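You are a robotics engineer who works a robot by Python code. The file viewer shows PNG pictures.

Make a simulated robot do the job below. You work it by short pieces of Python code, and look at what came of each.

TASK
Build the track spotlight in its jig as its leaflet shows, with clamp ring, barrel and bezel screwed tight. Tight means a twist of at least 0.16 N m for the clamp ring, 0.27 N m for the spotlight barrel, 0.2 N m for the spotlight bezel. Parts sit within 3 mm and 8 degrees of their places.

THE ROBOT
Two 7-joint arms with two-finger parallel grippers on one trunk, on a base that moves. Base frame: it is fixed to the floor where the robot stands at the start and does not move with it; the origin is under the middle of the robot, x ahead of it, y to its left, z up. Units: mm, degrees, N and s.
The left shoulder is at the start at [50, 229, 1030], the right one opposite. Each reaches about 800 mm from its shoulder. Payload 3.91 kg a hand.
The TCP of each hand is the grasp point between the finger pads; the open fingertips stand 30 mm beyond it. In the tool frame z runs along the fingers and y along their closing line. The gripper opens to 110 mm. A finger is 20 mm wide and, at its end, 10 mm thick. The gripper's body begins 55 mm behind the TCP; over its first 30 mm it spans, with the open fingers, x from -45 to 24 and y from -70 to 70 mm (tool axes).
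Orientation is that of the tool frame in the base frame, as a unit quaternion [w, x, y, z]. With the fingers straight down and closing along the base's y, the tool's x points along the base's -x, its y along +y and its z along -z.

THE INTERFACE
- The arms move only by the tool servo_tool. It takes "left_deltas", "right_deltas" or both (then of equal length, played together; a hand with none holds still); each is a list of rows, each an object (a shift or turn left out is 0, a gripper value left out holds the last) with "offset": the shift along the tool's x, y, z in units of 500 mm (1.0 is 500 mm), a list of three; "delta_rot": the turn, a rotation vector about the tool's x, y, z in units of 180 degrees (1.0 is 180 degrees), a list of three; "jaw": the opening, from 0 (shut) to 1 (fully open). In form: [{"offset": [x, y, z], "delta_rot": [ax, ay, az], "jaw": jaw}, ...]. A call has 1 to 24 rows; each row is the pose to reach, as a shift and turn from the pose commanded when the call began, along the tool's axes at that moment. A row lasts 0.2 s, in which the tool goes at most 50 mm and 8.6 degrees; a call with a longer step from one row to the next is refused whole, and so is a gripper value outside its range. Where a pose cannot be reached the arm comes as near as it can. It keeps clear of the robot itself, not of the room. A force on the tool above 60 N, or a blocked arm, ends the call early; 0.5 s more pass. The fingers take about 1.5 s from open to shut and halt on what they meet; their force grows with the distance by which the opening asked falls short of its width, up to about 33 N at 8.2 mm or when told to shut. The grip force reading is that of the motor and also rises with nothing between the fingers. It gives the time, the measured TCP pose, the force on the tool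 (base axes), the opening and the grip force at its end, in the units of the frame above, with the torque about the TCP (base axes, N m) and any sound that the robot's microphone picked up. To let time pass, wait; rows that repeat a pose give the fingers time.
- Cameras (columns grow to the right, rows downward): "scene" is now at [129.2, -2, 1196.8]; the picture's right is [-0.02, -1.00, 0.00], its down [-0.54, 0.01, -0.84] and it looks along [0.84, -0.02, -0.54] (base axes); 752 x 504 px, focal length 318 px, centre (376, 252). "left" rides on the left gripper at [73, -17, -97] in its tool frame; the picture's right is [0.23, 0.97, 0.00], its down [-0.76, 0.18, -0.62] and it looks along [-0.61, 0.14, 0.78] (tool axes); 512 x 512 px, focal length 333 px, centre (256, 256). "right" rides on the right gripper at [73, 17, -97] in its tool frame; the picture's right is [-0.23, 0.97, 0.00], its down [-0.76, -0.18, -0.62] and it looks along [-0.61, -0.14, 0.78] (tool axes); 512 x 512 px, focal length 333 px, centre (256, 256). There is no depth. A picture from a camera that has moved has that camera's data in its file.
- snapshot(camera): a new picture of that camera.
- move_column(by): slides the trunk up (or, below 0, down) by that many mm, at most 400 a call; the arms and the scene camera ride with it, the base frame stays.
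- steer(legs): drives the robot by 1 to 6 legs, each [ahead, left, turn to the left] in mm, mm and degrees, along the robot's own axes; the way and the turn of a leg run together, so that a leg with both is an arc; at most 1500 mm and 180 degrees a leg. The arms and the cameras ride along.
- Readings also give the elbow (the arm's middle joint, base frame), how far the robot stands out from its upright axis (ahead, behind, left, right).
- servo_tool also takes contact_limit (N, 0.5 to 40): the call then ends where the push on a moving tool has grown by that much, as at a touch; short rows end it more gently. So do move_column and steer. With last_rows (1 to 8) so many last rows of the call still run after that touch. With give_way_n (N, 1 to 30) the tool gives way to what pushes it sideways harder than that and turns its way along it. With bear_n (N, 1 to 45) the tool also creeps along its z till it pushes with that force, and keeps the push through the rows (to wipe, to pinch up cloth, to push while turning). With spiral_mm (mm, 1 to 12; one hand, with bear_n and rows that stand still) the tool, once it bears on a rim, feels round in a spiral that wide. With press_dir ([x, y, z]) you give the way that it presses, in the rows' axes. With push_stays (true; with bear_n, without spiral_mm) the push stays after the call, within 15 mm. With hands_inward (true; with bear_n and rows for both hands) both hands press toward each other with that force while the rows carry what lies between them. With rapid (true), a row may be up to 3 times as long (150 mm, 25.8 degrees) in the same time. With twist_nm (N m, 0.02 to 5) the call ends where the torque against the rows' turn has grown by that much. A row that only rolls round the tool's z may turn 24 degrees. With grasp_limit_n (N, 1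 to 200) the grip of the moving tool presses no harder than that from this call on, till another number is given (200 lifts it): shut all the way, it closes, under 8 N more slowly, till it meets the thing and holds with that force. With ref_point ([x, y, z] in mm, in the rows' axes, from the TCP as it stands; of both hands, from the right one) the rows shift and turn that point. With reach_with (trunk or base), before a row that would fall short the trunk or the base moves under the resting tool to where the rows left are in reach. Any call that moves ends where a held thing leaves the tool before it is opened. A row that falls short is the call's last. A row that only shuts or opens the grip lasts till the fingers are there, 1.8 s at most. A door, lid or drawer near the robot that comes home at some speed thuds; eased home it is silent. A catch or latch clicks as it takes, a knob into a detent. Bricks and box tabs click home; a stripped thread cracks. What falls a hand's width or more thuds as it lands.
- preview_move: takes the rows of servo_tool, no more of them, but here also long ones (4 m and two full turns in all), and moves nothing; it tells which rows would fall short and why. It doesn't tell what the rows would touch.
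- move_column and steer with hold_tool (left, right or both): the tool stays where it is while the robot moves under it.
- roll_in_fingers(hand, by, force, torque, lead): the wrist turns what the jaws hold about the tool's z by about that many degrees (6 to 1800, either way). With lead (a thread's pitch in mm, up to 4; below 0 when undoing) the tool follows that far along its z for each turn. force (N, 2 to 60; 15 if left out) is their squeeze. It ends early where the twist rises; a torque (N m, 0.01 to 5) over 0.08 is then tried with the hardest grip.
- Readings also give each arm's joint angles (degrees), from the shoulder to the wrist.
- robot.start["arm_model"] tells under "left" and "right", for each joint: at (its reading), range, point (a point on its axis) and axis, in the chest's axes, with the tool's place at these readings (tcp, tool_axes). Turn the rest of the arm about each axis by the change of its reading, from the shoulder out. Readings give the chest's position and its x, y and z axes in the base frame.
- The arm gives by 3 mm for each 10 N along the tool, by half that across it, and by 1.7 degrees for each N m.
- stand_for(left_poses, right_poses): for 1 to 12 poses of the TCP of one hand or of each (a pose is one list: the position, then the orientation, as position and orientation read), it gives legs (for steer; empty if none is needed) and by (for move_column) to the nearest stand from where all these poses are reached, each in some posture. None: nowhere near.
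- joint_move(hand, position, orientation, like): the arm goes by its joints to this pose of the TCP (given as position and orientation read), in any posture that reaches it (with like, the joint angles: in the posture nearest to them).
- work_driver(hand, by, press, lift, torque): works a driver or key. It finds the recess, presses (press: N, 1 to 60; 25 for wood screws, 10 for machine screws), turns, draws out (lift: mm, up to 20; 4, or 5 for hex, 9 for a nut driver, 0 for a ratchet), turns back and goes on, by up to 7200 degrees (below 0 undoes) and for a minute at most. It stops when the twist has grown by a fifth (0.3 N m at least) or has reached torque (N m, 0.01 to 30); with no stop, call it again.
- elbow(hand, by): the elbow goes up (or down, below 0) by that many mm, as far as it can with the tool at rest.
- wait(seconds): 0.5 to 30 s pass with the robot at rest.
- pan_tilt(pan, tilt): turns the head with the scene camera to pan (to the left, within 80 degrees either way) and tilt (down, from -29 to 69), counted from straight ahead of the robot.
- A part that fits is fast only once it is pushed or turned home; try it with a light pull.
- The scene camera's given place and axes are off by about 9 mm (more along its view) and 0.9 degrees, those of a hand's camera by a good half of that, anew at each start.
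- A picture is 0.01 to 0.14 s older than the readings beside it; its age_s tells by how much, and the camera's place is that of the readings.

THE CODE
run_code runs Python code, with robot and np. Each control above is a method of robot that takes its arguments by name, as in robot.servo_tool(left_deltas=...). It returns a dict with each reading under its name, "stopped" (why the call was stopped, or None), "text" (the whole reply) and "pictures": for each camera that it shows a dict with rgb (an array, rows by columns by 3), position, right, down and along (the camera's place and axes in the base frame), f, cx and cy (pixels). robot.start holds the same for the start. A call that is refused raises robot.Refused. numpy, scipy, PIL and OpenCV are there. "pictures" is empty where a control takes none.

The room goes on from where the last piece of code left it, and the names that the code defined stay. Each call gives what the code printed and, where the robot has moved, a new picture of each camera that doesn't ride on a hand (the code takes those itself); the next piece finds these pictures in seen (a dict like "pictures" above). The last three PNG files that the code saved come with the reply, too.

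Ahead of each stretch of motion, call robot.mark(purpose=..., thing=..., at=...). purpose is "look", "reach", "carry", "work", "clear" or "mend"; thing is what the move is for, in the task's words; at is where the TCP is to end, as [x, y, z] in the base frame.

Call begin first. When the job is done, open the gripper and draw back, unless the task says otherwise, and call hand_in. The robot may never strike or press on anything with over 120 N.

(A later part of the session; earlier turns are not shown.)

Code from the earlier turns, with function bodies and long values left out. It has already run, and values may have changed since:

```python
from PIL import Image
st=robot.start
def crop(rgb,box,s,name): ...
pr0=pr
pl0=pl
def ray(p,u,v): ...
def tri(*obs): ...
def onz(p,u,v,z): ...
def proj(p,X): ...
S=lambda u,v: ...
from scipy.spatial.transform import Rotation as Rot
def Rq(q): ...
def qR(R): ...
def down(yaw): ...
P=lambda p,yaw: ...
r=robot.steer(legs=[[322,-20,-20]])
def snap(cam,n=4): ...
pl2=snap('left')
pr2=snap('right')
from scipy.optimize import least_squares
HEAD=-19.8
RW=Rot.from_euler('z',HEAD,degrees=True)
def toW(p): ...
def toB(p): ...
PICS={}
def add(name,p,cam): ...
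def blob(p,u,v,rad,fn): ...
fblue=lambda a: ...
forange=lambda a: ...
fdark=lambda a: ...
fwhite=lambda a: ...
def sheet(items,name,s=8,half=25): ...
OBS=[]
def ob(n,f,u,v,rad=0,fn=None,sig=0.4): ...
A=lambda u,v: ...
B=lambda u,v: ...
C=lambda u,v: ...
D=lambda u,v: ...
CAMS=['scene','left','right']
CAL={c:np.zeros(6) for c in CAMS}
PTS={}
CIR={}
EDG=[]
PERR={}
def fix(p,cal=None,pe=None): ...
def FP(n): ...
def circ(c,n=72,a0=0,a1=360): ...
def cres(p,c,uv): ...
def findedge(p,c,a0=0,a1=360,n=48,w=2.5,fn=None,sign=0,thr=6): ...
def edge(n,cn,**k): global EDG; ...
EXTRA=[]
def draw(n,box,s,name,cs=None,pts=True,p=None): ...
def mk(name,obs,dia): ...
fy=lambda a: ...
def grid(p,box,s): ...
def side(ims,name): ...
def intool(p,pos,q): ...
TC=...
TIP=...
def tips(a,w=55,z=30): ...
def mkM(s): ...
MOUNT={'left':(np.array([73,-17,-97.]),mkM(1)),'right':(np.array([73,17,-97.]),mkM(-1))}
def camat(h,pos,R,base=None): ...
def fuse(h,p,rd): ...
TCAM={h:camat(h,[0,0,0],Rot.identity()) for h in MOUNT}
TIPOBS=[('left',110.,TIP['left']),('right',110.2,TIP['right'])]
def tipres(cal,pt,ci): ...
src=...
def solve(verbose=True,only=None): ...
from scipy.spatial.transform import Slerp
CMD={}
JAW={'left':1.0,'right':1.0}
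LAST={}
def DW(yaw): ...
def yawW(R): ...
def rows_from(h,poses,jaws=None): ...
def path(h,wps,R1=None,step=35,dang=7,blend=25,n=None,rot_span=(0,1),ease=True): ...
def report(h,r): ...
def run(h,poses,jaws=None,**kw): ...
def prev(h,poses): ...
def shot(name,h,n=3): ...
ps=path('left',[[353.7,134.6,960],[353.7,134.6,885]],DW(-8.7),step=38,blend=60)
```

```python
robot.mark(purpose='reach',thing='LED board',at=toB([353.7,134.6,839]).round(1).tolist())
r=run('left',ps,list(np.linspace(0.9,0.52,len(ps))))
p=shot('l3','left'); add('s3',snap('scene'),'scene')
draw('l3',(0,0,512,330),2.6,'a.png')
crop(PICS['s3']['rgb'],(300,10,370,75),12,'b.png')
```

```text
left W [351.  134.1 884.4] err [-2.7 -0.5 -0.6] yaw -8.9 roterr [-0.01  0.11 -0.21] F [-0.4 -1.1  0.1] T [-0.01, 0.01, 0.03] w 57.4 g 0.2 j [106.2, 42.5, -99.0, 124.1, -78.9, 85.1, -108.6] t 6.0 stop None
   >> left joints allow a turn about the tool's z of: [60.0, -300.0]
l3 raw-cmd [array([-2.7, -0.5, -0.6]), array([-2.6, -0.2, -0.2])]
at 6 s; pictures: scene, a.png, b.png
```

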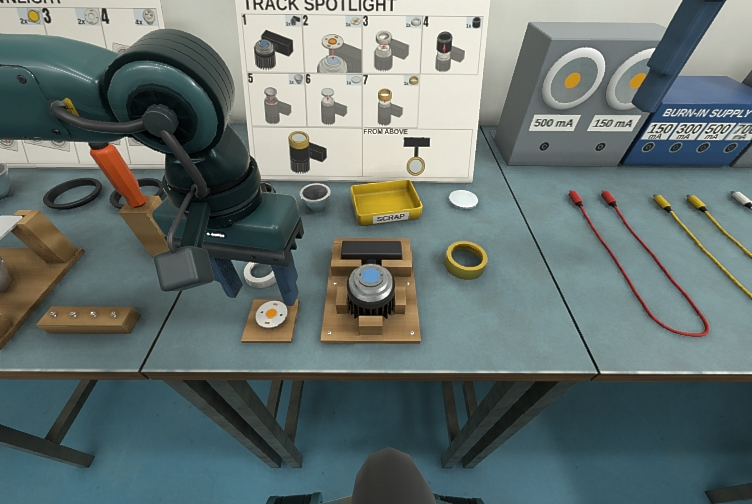

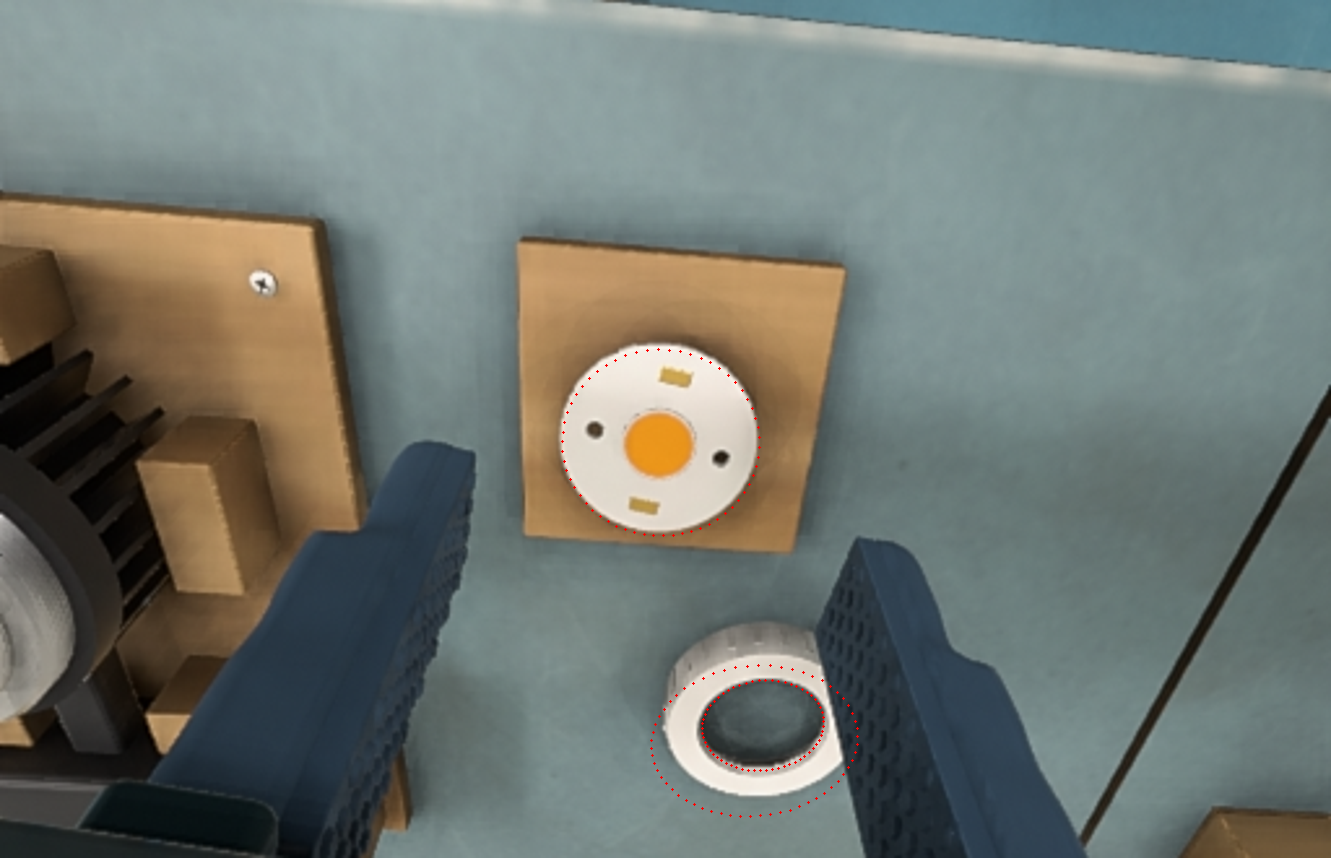

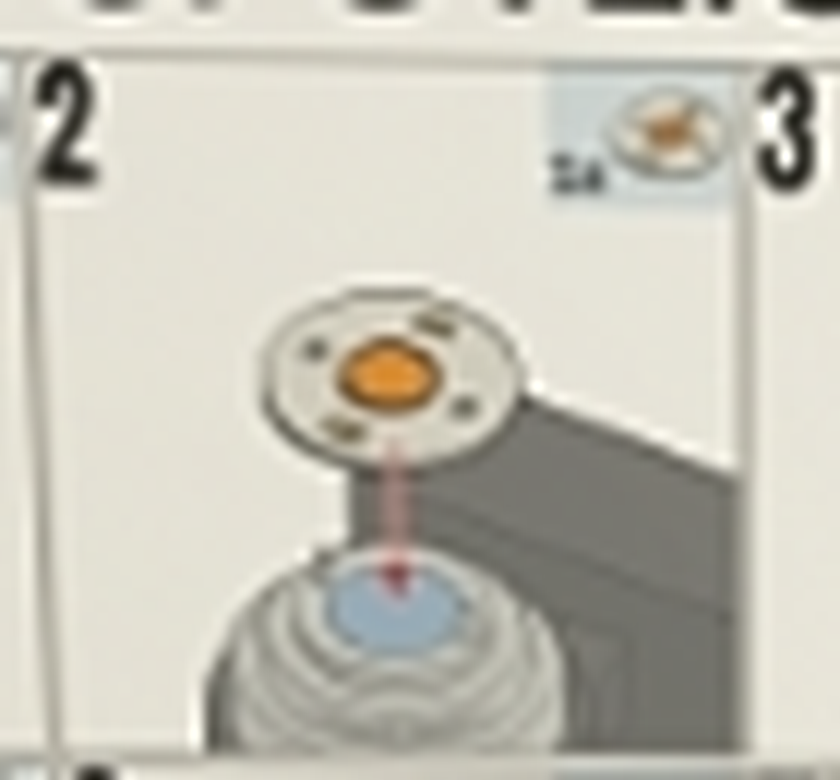

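```python
E=lambda u,v:(u/2.6,v/2.6)
ob('l3','led',*E(659,445),17,forange); ob('l3','hR',*E(595,430),6,fdark); ob('l3','hL',*E(721,458),6,fdark); ob('l3','jFL',*E(263,283),8,fwhite,0.6)
ob('l3','pBL',*E(793,553),sig=0.7); ob('l3','pBR',*E(525,534),sig=0.7); ob('l2','pBL',*B(1215,408),sig=0.7); ob('l2','pBR',*B(891,319),sig=0.7); ob('s2','pBL',*A(117,643),sig=0.7); ob('s2','pBR',*A(345,645),sig=0.7)
edge('l3','board',fn=fwhite,sign=-1,a0=-80,a1=80); edge('l3','ringI',fn=fy,sign=1,w=2,a0=100,a1=260)
CIR['ringO']=np.r_[CIR['ringI'][:3],24.3]
solve(False)
edge('l3','ringO',fn=fy,sign=-1,w=2,a0=-100,a1=20);edge('l3','ringO',fn=fy,sign=-1,w=2,a0=140,a1=240); edge('l2','ringO',fn=fy,sign=-1,w=1.5); edge('s2','ringO',fn=fy,sign=-1,w=1.5)
EXTRA.append(lambda cal,pt,ci:(ci['ringO'][:3]-ci['ringI'][:3])/0.3)
solve()
draw('l3',(205,120,305,220),10,'a.png',cs=[CIR['board']],pts=False)
draw('l3',(240,225,340,325),10,'b.png',cs=[CIR['ringO'],CIR['ringI']])
side([grid(PICS['l3'],(140,155,210,245),9),grid(PICS['l3'],(300,190,370,280),9)],'c.png')
print(proj(fix(TCAM['left']),tips(9.57,57.4/2)))
```

```text
cost 68.54687117585426 1577
scene [-3.56 -1.16 30.91  0.14  0.04 -0.36] [1.51 1.73 1.32 0.18 0.16 0.16]
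left [ 0.88 -1.39 11.8   0.41  0.18 -0.33] [0.36 0.34 0.24 0.14 0.13 0.08]
right [ 2.45 -1.08 -0.32 -0.08  0.71  0.06] [0.51 0.42 0.29 0.16 0.17 0.09]
blue [371.4  10.9 866. ] [0.7 0.6 1. ]
hL [354.8 146.6 812.5] [0.8 0.6 1.3]
hR [351.  121.8 812.4] [0.7 0.6 1.2]
jBL [405.7  61.  805.9] [1.  0.8 1.7]
jBR [406.3 -39.2 805.4] [0.9 0.8 1.5]
jFL [330.6  60.5 805.5] [0.7 0.7 1.2]
jFR [332.  -39.7 804.7] [1.4 0.8 2.1]
led [352.9 134.2 813.2] [0.7 0.6 1.1]
pBL [380.5 166.5 802.7] [1.1 0.7 1.8]
pBR [380.8 106.4 802.2] [0.9 0.7 1.6]
bezI [ 450.5 -126.3  816.5] dia 45.3 [0.8 0.8 1.2 0.1]
bezO [ 450.5 -126.3  816.5] dia 57.5 [0.8 0.8 1.2 0.1]
blue [371.6  11.  866.1] dia 20.7 [0.6 0.6 0.9 0.1]
board [353.  134.2 812.4] dia 38.5 [0.7 0.6 1.  0.1]
reflI [577.3 107.9 832.5] dia 41.5 [1.3 0.8 1.4 0.2]
reflO [577.  107.9 832.7] dia 51.6 [1.3 0.8 1.4 0.2]
ringI [427.7 166.1 808.6] dia 31.2 [0.8 0.7 1.  0.1]
ringO [428.2 166.2 809.2] dia 48.2 [0.8 0.7 1.  0.1]
[[184.337 173.935]
 [179.477 216.691]
 [328.723 205.528]
 [312.633 243.338]]
at 6 s; pictures: a.png, b.png, c.png
```

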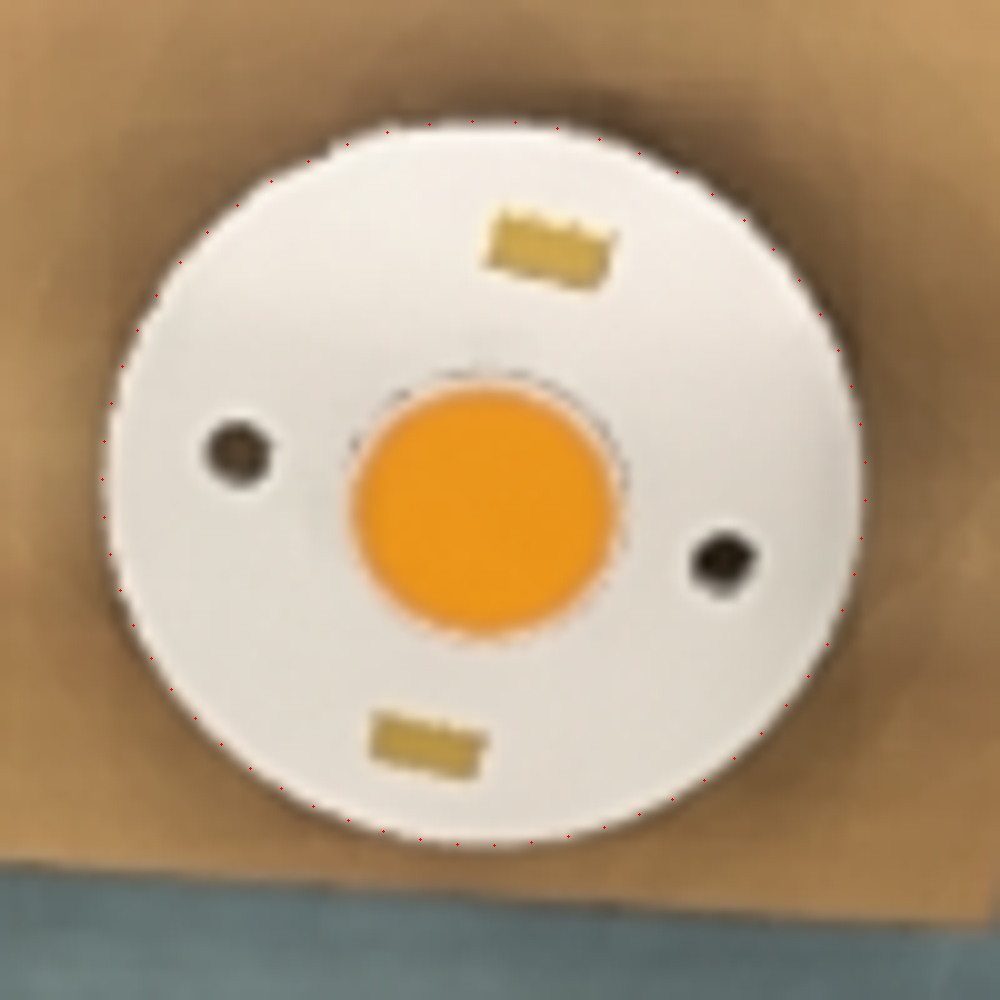

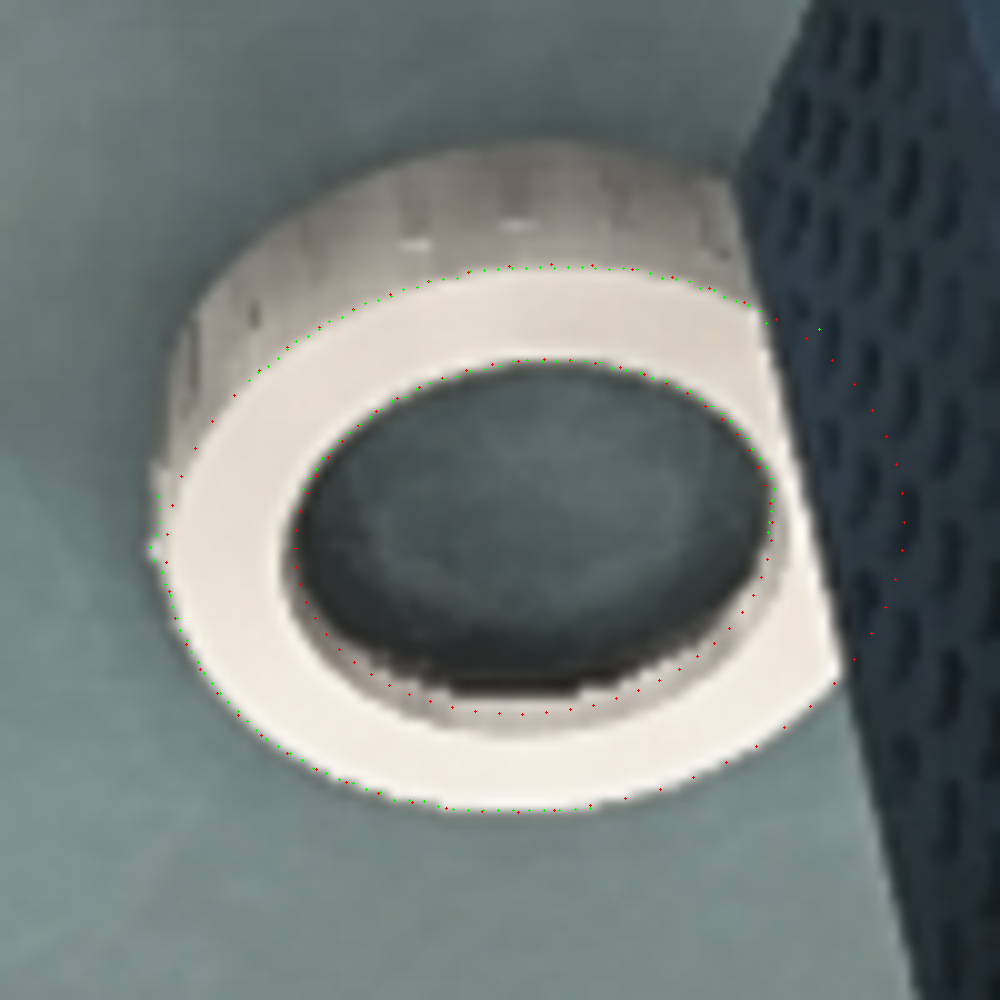

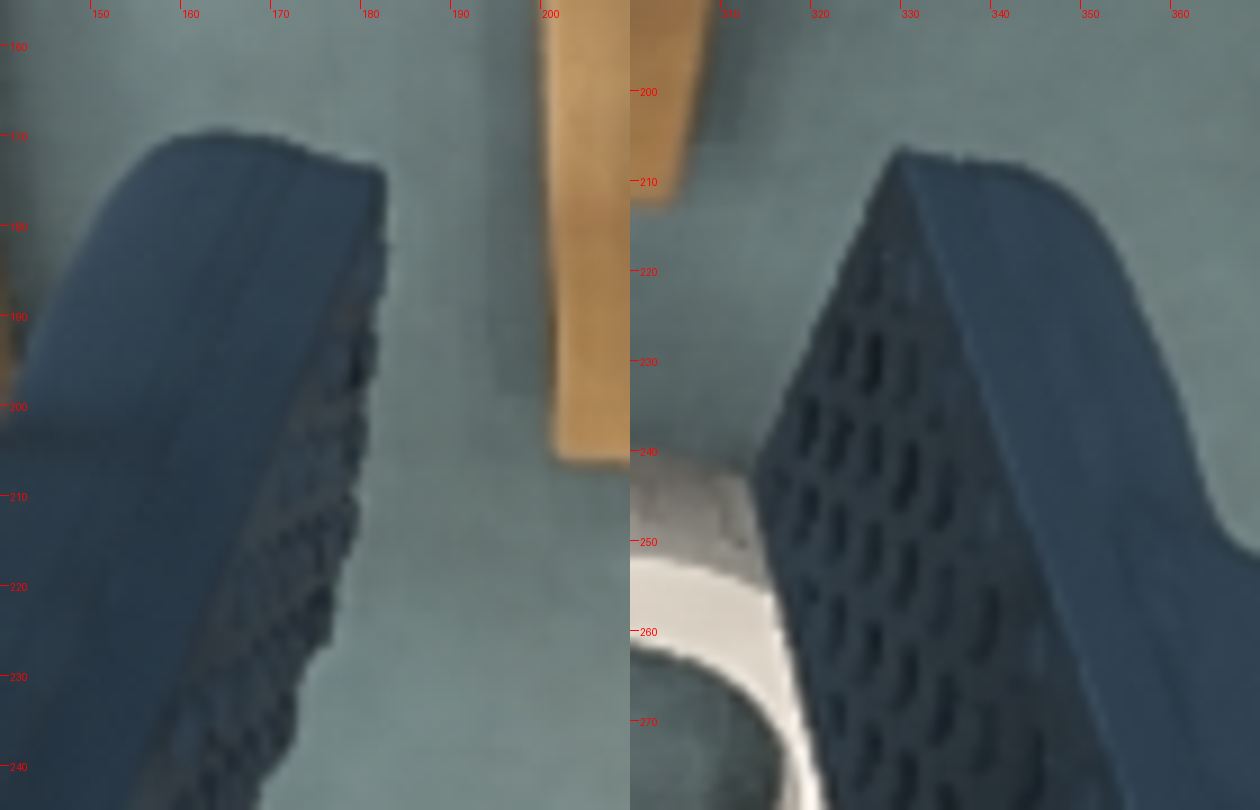

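```python
TIPOBS.append(('left',57.3,np.array([[182.8,173.7],[178.3,216.0],[330.0,206.0],[313.6,242.7]])))
def f(x):
    cal=CAL['left'].copy(); cal[:3]=x[:3]
    return np.concatenate([(proj(fix(TCAM['left'],cal),tips(x[3],w/2+x[4]))-uv).ravel() for h,w,uv in TIPOBS if h=='left'])
s=least_squares(f,[0,0,0,10,0]); print(s.x,s.fun.round(1))
TA,TD=s.x[3],s.x[4]
def tipres(cal,pt,ci):
    return np.concatenate([((proj(fix(TCAM[h],cal[h]),tips(TA,w/2+TD))-uv)/0.5).ravel() for h,w,uv in TIPOBS])
EXTRA[0]=tipres
solve()
b=CIR['blue']
def st_(dz,d): return np.r_[b[0],b[1],b[2]+dz,d/2]
cs=[st_(-0.3,30),st_(-3.5,40),st_(-12,52)]
ims=[]
for n,box in [('s2',(340,252,402,314)),('r0',(328,258,390,320)),('s0',(441,228,503,290))]:
    draw(n,box,8,'t.png',cs=cs,pts=False); ims.append(Image.open('t.png').copy())
side(ims,'a.png')
side([grid(PICS[n],box,8) for n,box in [('s2',(340,252,402,314)),('r0',(328,258,390,320)),('s0',(441,228,503,290))]],'b.png')
draw('l2',(125,0,215,70),12,'c.png',cs=cs,pts=False)
```

```text
[ 0.911 -0.91   8.851  9.717  1.201] [-0.2  0.2  0.1 -0.4 -0.2 -0.2  0.2 -0.2  0.1 -0.1 -0.1  0.2 -0.2 -0.2
  0.2  0.6]
cost 69.57363763783945 1585
scene [-3.44 -1.89 28.15  0.17  0.01 -0.37] [1.5  1.72 1.32 0.18 0.16 0.16]
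left [ 0.84 -0.99  8.84  0.38  0.2  -0.32] [0.33 0.33 0.22 0.13 0.12 0.08]
right [ 2.57 -0.71 -3.45 -0.1   0.69  0.05] [0.52 0.43 0.29 0.16 0.17 0.09]
blue [369.9  10.8 868.8] [0.7 0.6 1. ]
hL [353.3 146.4 815.3] [0.8 0.6 1.3]
hR [349.6 121.6 815.3] [0.7 0.6 1.2]
jBL [404.2  60.8 808.7] [1.  0.8 1.7]
jBR [404.8 -39.3 808.3] [0.9 0.8 1.5]
jFL [329.2  60.3 808.3] [0.7 0.7 1.2]
jFR [330.6 -39.8 807.5] [1.4 0.8 2.1]
led [351.4 134.  816.1] [0.7 0.6 1.1]
pBL [379.  166.3 805.6] [1.1 0.7 1.8]
pBR [379.3 106.3 805. ] [0.9 0.7 1.6]
bezI [ 449.  -126.3  819.4] dia 45.3 [0.8 0.8 1.2 0.1]
bezO [ 449.  -126.3  819.3] dia 57.4 [0.8 0.8 1.2 0.1]
blue [370.1  10.9 869. ] dia 20.7 [0.6 0.6 0.9 0.1]
board [351.5 134.  815.3] dia 38.5 [0.7 0.6 1.  0.1]
reflI [575.7 107.7 835.4] dia 41.5 [1.3 0.7 1.4 0.2]
reflO [575.4 107.7 835.6] dia 51.6 [1.3 0.8 1.4 0.2]
ringI [426.2 165.9 811.5] dia 31.2 [0.8 0.7 1.  0.1]
ringO [426.7 166.  812.1] dia 48.2 [0.8 0.7 1.  0.1]
at 6 s; pictures: a.png, b.png, c.png
```

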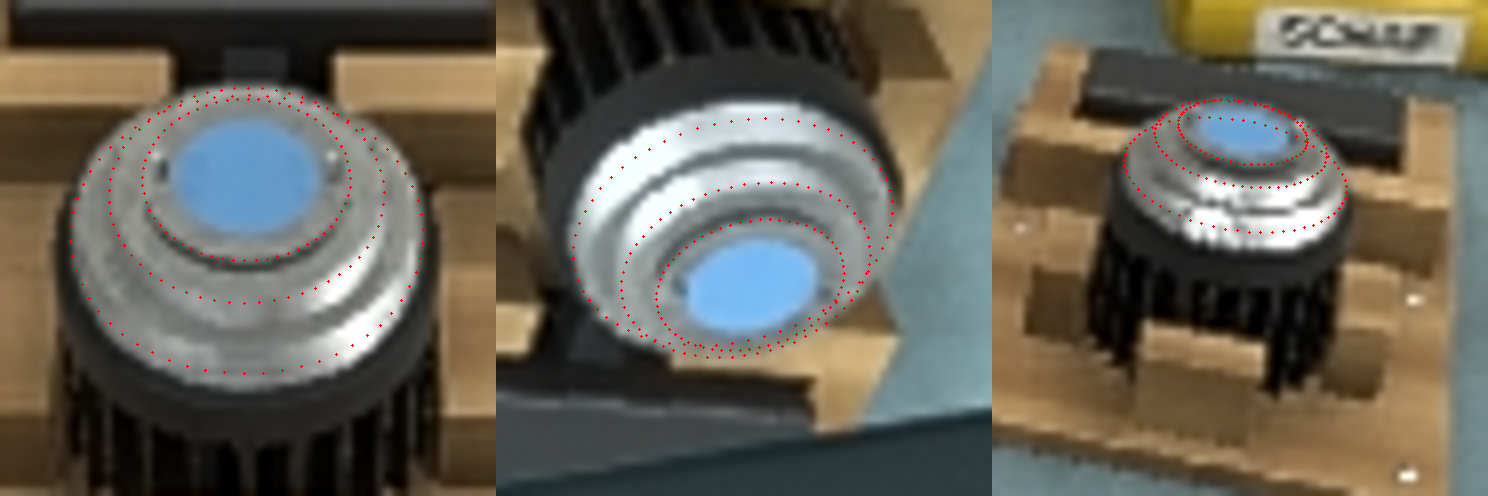

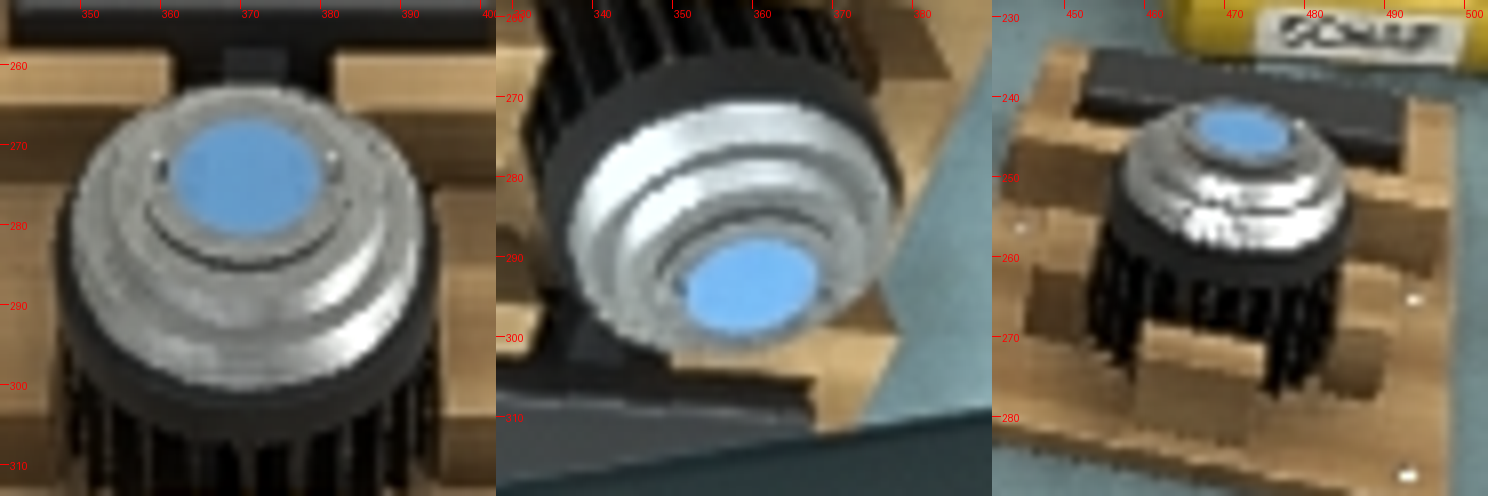

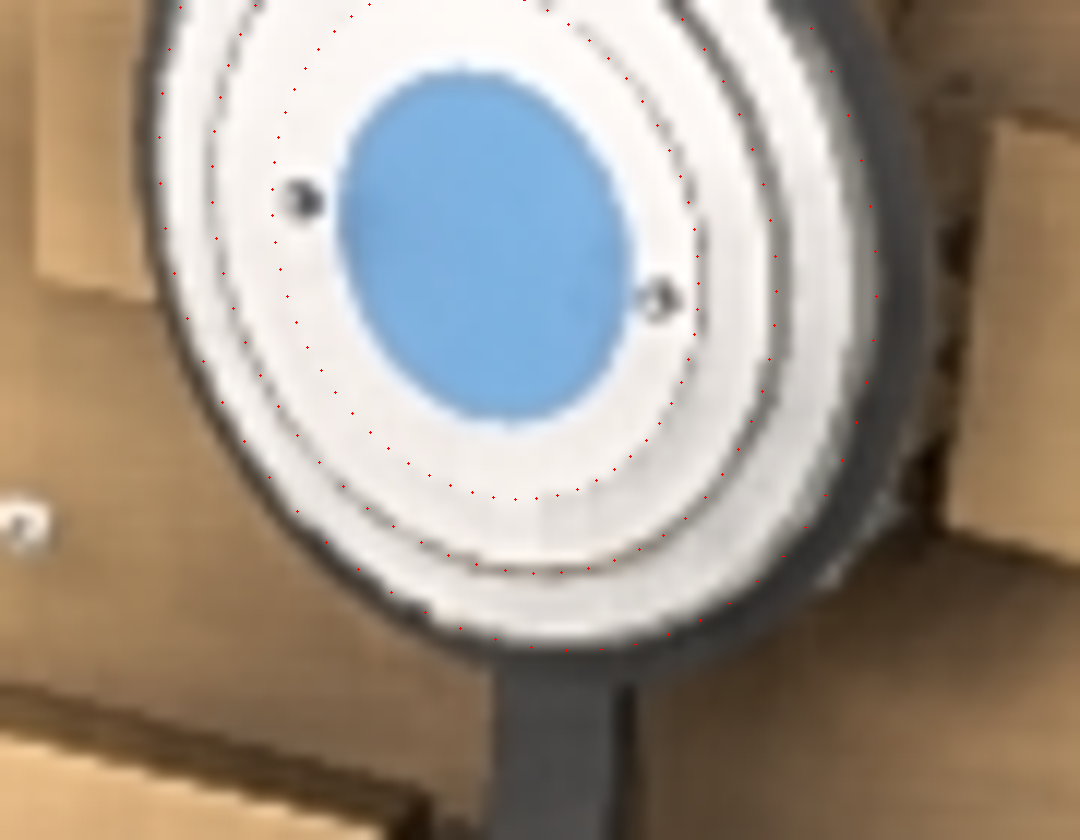

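```python
def rel(n,X):
    # point X (base) in the tool frame of picture n, by the fitted camera pose
    p=FP(n); t=fix(TCAM[p['cam']]); Mp=np.array([p['right'],p['down'],p['along']]); Mt=np.array([t['right'],t['down'],t['along']])
    return t['position']+(np.asarray(X)-p['position'])@Mp.T@Mt
def tc(h,p):
    q=dict(TCAM[h]); q['rgb']=p['rgb']; return fix(q)
bt=rel('l3',CIR['board'][:3]); hl,hr=rel('l3',PTS['hL']),rel('l3',PTS['hR'])
T3=tc('left',PICS['l3'])
hl,hr=[onz(T3,*[o[2:4] for o in OBS if o[0]=='l3' and o[1]==f][0],bt[2]) for f in('hL','hR')]
print(bt,hl,hr,(hl+hr)/2,np.degrees(np.arctan2(-(hl-hr)[0],(hl-hr)[1])))
pa,pb=onz(FP('l2'),179.8,24.8,870),onz(FP('l2'),150.2,16.7,870); print(toW(pa),toW(pb))
def shift(h,d,roll=0):
    p,R=CMD[h]; return toW(p+R.apply(d)),R*Rot.from_euler('z',roll,degrees=True)
mid=(hl+hr)/2
w,R1=shift('left',[mid[0],mid[1],bt[2]-26.5]); print(w)
ps=path('left',[w],R1,step=16)
r=run('left',ps,list(np.linspace(0.5,0.45,len(ps))))
p=shot('l4','left')
T4=tc('left',p); draw('l4',(150,110,370,280),6,'a.png',cs=[np.array([0,0,26.5,19.25])],p=T4,pts=False)
```

```text
[ 0.207 -0.236 69.217] [ 0.288 12.261 69.217] [  0.209 -12.797  69.217] [ 0.249 -0.268 69.217] -0.1819750427823728
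[369.896  23.224 870.   ] [370.081  -1.693 870.   ]
[353.414 134.373 842.283]
left W [352.1 133.6 841.6] err [-1.3 -0.8 -0.7] yaw -8.7 roterr [-0.14  0.22  0.01] F [ 0.8 -0.5  0.1] T [0.01, -0.01, 0.0] w 49.9 g 0.0 j [101.2, 42.1, -102.2, 124.5, -85.5, 81.5, -107.5] t 7.4 stop None
   >> left joints allow a turn about the tool's z of: [60.0, -280.0]
l4 raw-cmd [array([-1.3, -0.8, -0.7]), array([-1.8, -0.4,  0.4])]
at 7 s; pictures: scene, a.png
```

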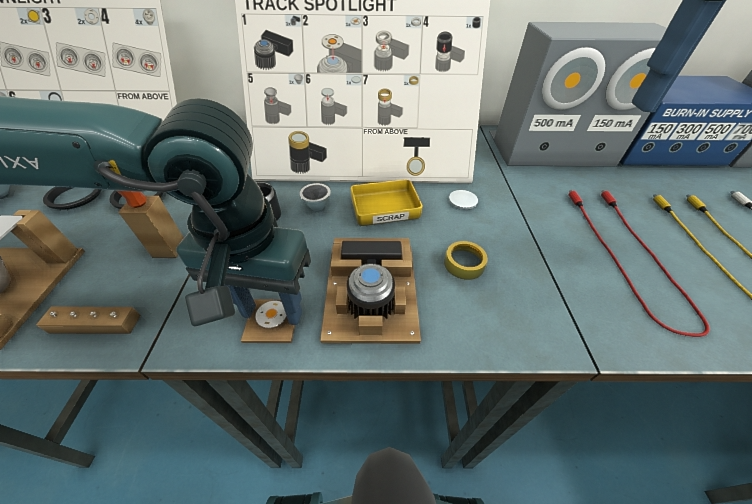

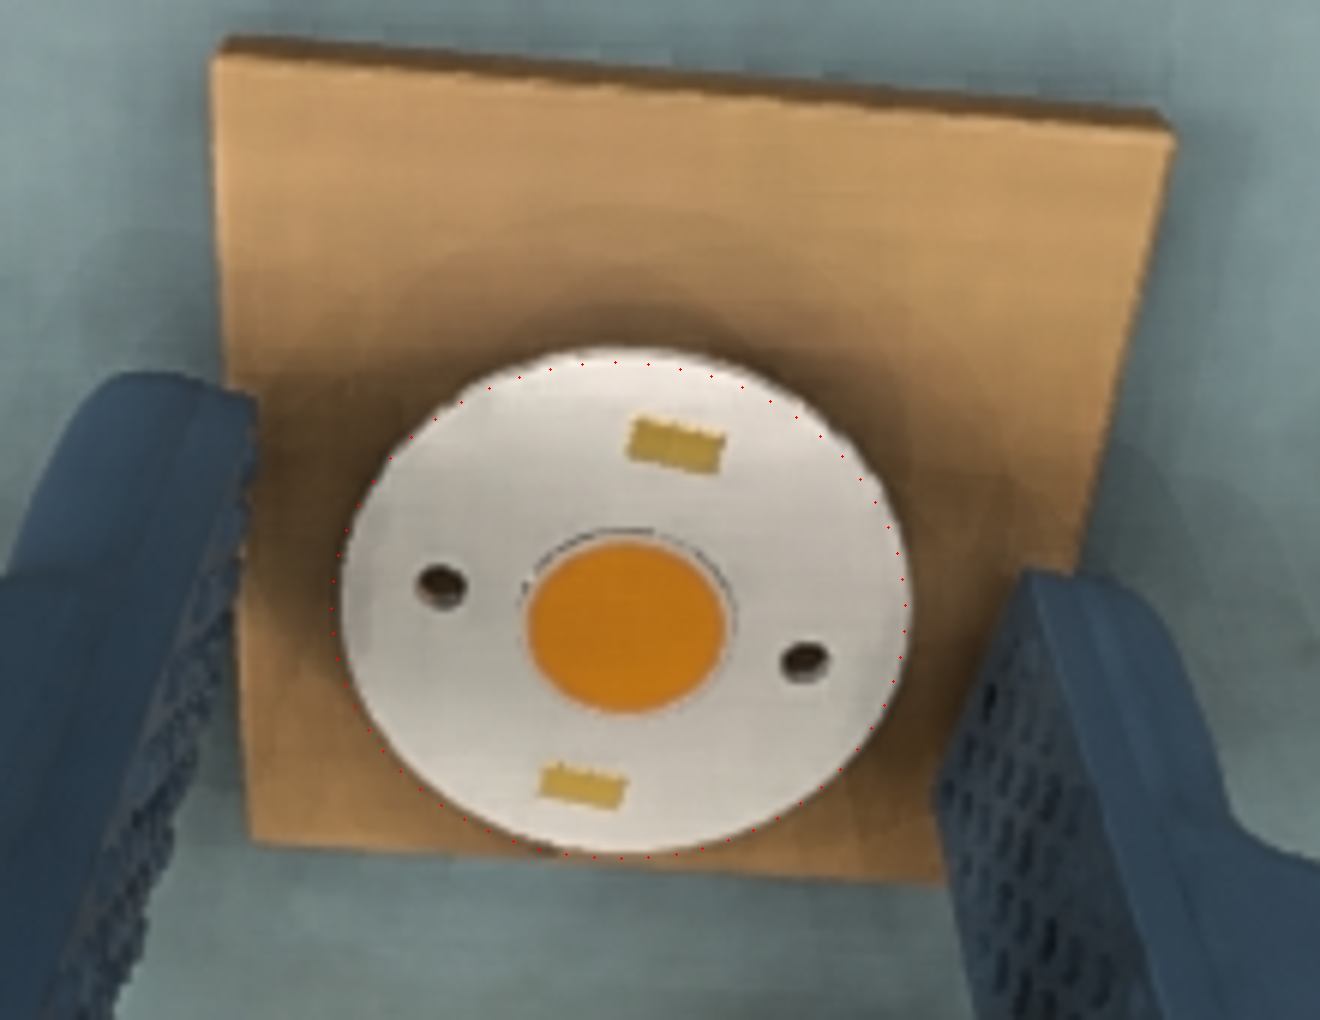

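```python
def grip(h,j,**kw):
    r=robot.servo_tool(**{h+'_deltas':[{'jaw':j}]},**kw); LAST['r']=r; JAW[h]=j; report(h,r); return r
r=grip('left',0.0,grasp_limit_n=16)
p=shot('l5','left')
T5=tc('left',p); draw('l5',(150,110,370,280),6,'a.png',cs=[np.array([0,0,26.5,19.25])],p=T5,pts=False)
```

```text
left W [352.1 133.5 841.8] err [-1.3 -0.9 -0.5] yaw -8.7 roterr [-0.14  0.22  0.01] F [ 0.6  0.3 -0.1] T [-0.02, -0.02, -0.03] w 37.6 g 15.3 j [101.2, 42.1, -102.2, 124.5, -85.5, 81.6, -107.5] t 8.4 stop None
   >> left joints allow a turn about the tool's z of: [60.0, -280.0]
l5 raw-cmd [array([-1.3, -0.9, -0.5]), array([-1.7, -0.5,  0.6])]
at 8 s; pictures: scene, a.png
```

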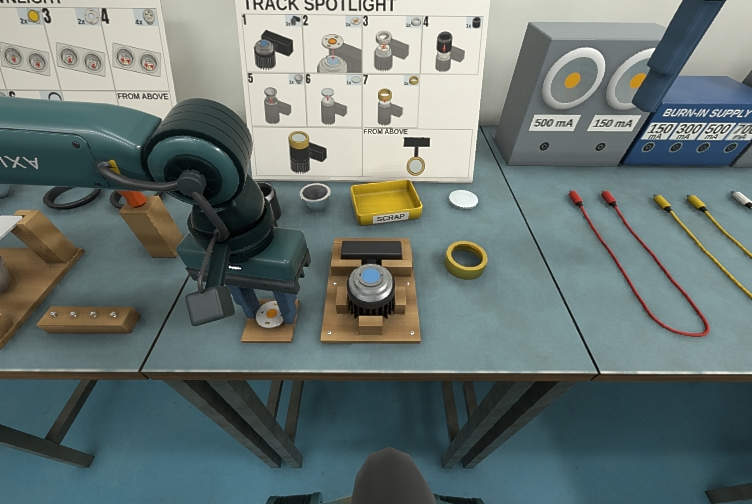

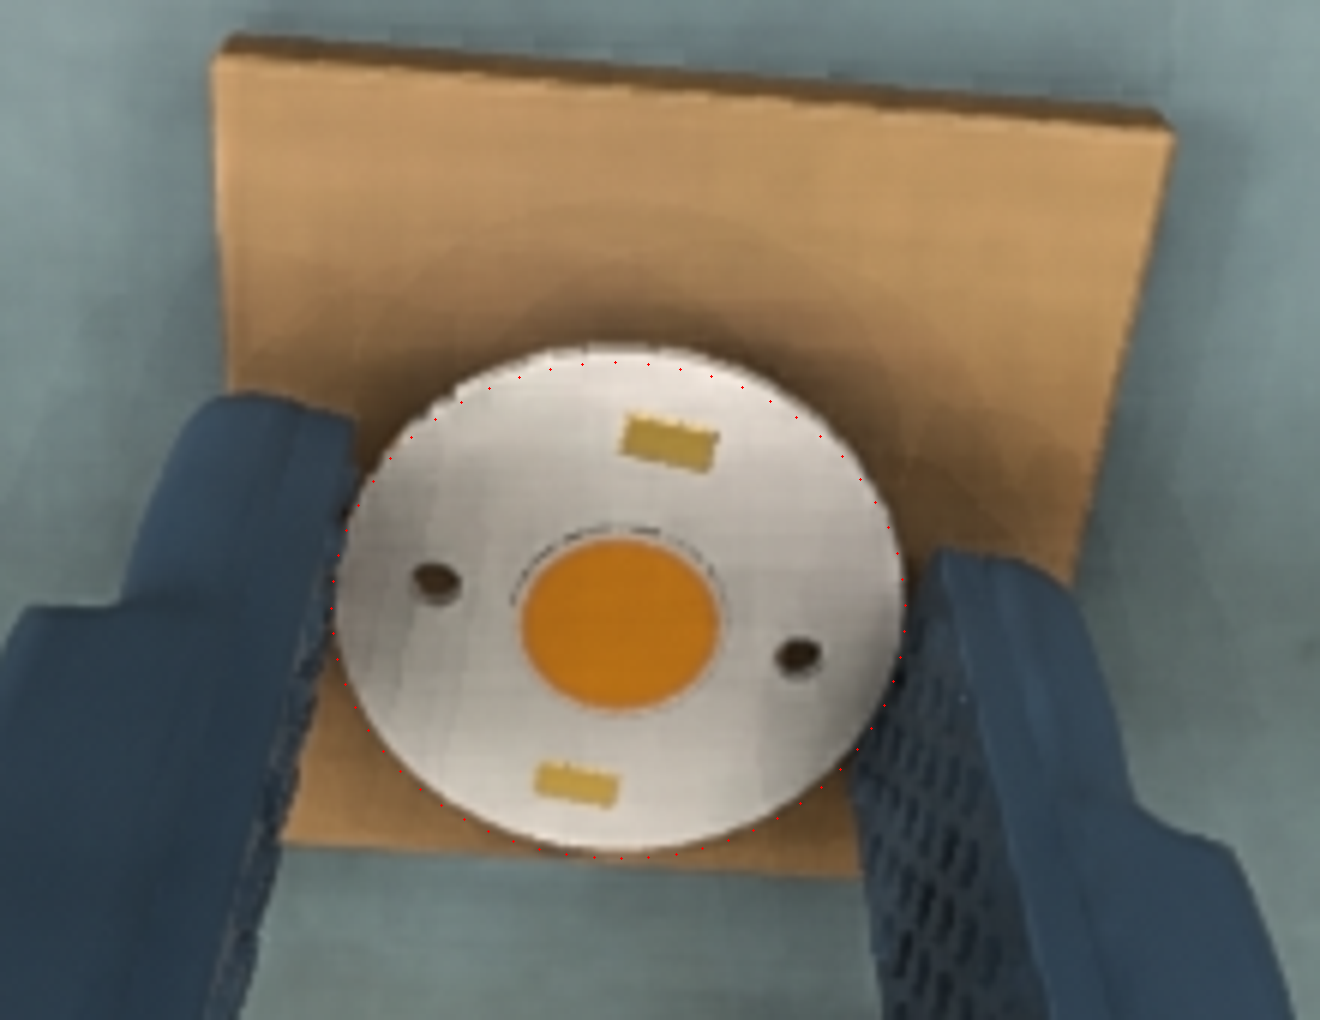

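```python
robot.mark(purpose='carry',thing='LED board',at=toB([370.1,10.9,897.5]).round(1).tolist())
ps=path('left',[[353.4,134.4,936],[371.6,11.4,931]],DW(0.4),step=30,blend=45)
r=run('left',ps)
p=shot('l6','left')
draw('l6',(150,80,370,280),6,'a.png',cs=[CIR['blue']],pts=False)
```

```text
left W [371.1  10.6 929.8] err [-0.5 -0.8 -1.2] yaw 0.3 roterr [-0.19 -0.27 -0.05] F [ 0.3 -0.3 -0.1] T [-0.02, -0.03, 0.0] w 37.6 g 15.0 j [109.8, 18.2, -94.6, 105.9, -71.7, 86.5, -93.4] t 10.7 stop None
   >> left joints allow a turn about the tool's z of: [80.0, -310.0]
l6 raw-cmd [array([-0.5, -0.8, -1.2]), array([ 0.1, -2. , -1.1])]
at 11 s; pictures: scene, a.png
```

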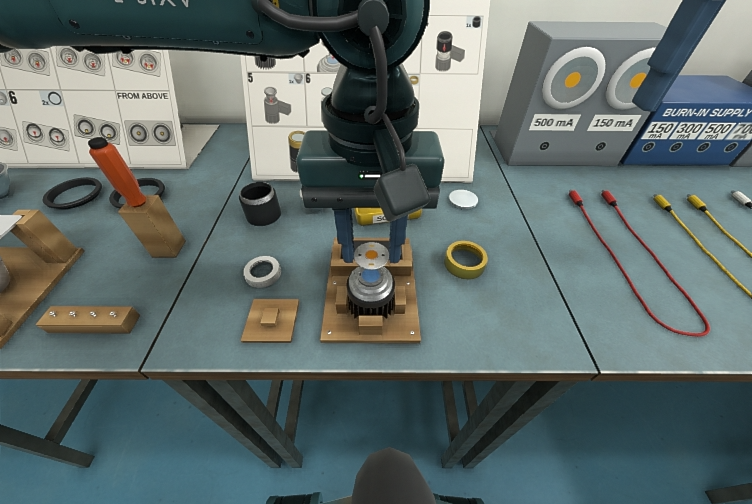

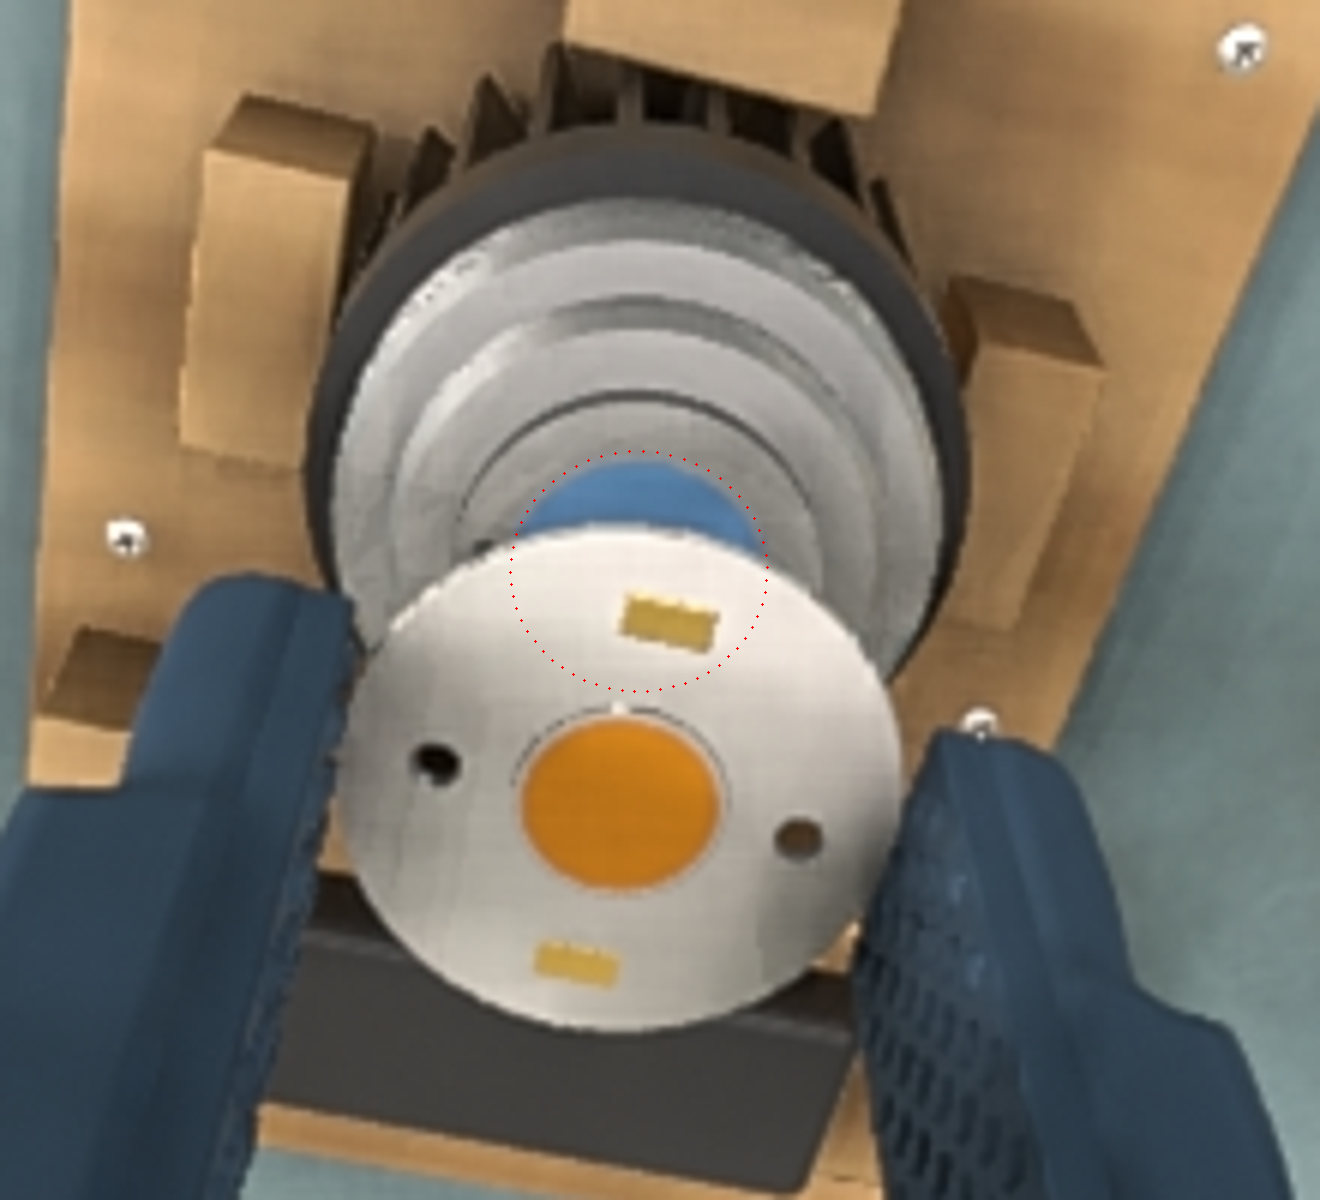

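```python
G=lambda u,v:(150+u/6,80+v/6)
ob('l6','jFL',*G(1243,48),7,fwhite,0.5); ob('l6','jBR',*G(126,538),7,fwhite,0.5)
ob('l4','hL',150+804/6,110+662/6,7,fdark); ob('l4','hR',150+441/6,110+586/6,7,fdark); ob('l4','led',150+626/6,110+628/6,21,forange)
ob('l4','pBR',150+250/6,110+838/6,sig=0.7)
edge('l4','board',fn=fwhite,sign=-1,a0=-80,a1=80)
edge('l6','blue',fn=fblue,sign=-1,a0=115,a1=230,w=3)
solve(False)
b=CIR['blue']
CIR['boss']=np.r_[b[:2],b[2]-0.4,14.6]; CIR['t1']=np.r_[b[:2],b[2]-2.5,19.8]; CIR['t2']=np.r_[b[:2],b[2]-9,25.5]
draw('l6',(190,90,320,200),10,'a.png',cs=[CIR[k] for k in('blue','boss','t1','t2')])
# radial profile along the near side
print(toW(b[:3]),PERR['l6'],rel('l6',b[:3]))
```

```text
[370.208  10.907 868.922] [ 0.069 -0.502 -0.138  0.037  0.014  0.005] [ 0.856  1.076 60.65 ]
at 11 s; pictures: a.png
```

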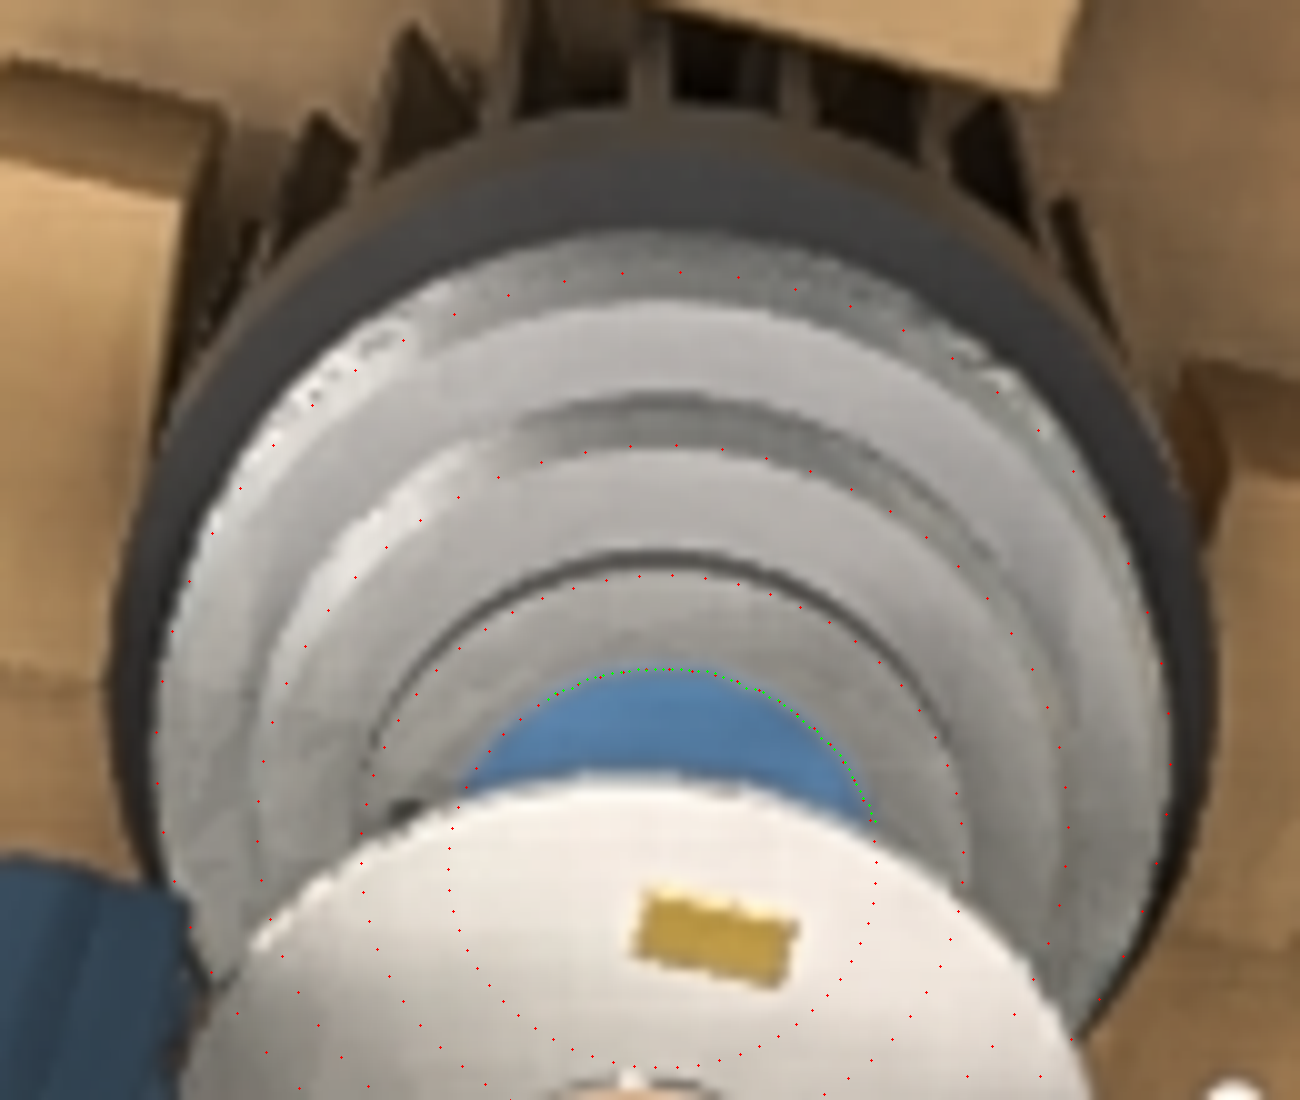

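```python
b=CIR['blue']
CIR['boss']=np.r_[b[:2],b[2]-0.5,14.7]; CIR['bossB']=np.r_[b[:2],b[2]-3,14.7]; CIR['t1']=np.r_[b[:2],b[2]-3,19.8]; CIR['t1B']=np.r_[b[:2],b[2]-10,19.8]; CIR['t2']=np.r_[b[:2],b[2]-11.5,25.0]; CIR['t2B']=np.r_[b[:2],b[2]-19,25.5]
HS=['boss','bossB','t1','t1B','t2','t2B']
def conc(cal,pt,ci):
    r=[(ci[k][:2]-ci['blue'][:2])/0.05 for k in HS]
    r.append(np.array([ci['boss'][3]-ci['bossB'][3],ci['bossB'][2]-ci['t1'][2],ci['t1'][3]-ci['t1B'][3],ci['t1B'][2]-ci['t2'][2],ci['t2'][3]-ci['t2B'][3],ci['blue'][2]-ci['boss'][2]-0.5])/np.array([.1,.1,.5,.1,.5,.4]))
    return np.concatenate(r)
EXTRA.append(conc)
for it in range(2):
    edge('l6','boss',a0=125,a1=215,sign=-1,w=1.3,thr=3); edge('l6','bossB',a0=125,a1=215,sign=1,w=1.3,thr=3)
    edge('l6','t1',a0=130,a1=195,sign=-1,w=1.5,thr=3); edge('l6','t1B',a0=130,a1=195,sign=1,w=2.5,thr=3)
    edge('l6','t2',a0=130,a1=190,sign=-1,w=2,thr=3); edge('l6','t2B',a0=120,a1=230,sign=-1,w=2.5)
    edge('s2','t2B',a0=100,a1=260,sign=-1,w=2); edge('r0','t2B',a0=120,a1=260,sign=-1,w=2); edge('l2','t2',a0=-90,a1=10,sign=-1,w=2)
    solve(it==1,only=HS+['blue','hL','hR','board','jFL','jBR','jBL','jFR'])
draw('l6',(190,90,320,200),10,'a.png',cs=[CIR[k] for k in ['blue']+HS])
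ct=rel('l6',CIR['blue'][:3]); print('pad in tool',ct)
T6=tc('left',PICS['l6'])
zb=rel('l4',CIR['board'][:3])[2]; print('board z in tool',zb, rel('l4',PTS['hL']),rel('l4',PTS['hR']))
h1=blob(PICS['l6'],*G(798,838),7,fdark); h2=blob(PICS['l6'],*G(436,763),7,fdark); o=blob(PICS['l6'],*G(620,803),21,forange)
print(h1,h2,onz(T6,*h1,zb),onz(T6,*h2,zb),onz(T6,*o,zb-0.8))
```

```text
cost 100.72556128775516 2167
scene [-3.53 -1.65 28.13  0.19  0.02 -0.4 ] [1.44 1.65 1.3  0.17 0.15 0.16]
left [ 0.86 -0.93  8.84  0.4   0.2  -0.33] [0.3  0.3  0.22 0.12 0.11 0.08]
right [ 2.65 -0.8  -3.44 -0.13  0.66  0.05] [0.48 0.41 0.29 0.15 0.16 0.09]
blue [370.1  10.8 868.8] [0.5 0.5 0.9]
hL [353.5 146.4 814.9] [0.7 0.5 1. ]
hR [349.7 121.6 815. ] [0.6 0.5 1. ]
jBL [404.4  60.8 808.6] [0.9 0.7 1.6]
jBR [405.1 -39.5 808.3] [0.7 0.7 1.3]
jFL [329.4  60.2 808. ] [0.5 0.5 0.9]
jFR [330.8 -39.8 807.4] [1.3 0.8 2. ]
blue [370.2  10.9 868.9] dia 20.8 [0.5 0.4 0.7 0.1]
board [351.7 134.  815.2] dia 38.5 [0.5 0.4 0.8 0.1]
boss [370.2  10.8 868.4] dia 29.7 [0.5 0.4 0.8 0.1]
bossB [370.2  10.9 865.5] dia 29.8 [0.5 0.4 0.9 0.1]
t1 [370.2  10.8 865.5] dia 38.9 [0.5 0.4 0.9 0.2]
t1B [370.2  10.9 857.6] dia 39.5 [0.5 0.4 0.9 0.1]
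t2 [370.2  10.8 857.5] dia 51.7 [0.5 0.4 0.9 0.1]
t2B [370.2  10.8 852.1] dia 50.7 [0.5 0.4 0.8 0.2]
pad in tool [ 0.78   1.127 60.668]
board z in tool 27.030454808894348 [ 0.357 12.954 27.205] [  0.364 -12.142  27.197]
(284.09542669255154, 221.01143326854157) (222.83173789725097, 207.14465287178368) [ 0.097 13.057 27.03 ] [  0.611 -12.558  27.03 ] [ 0.815 -0.056 26.23 ]
at 11 s; pictures: a.png
```

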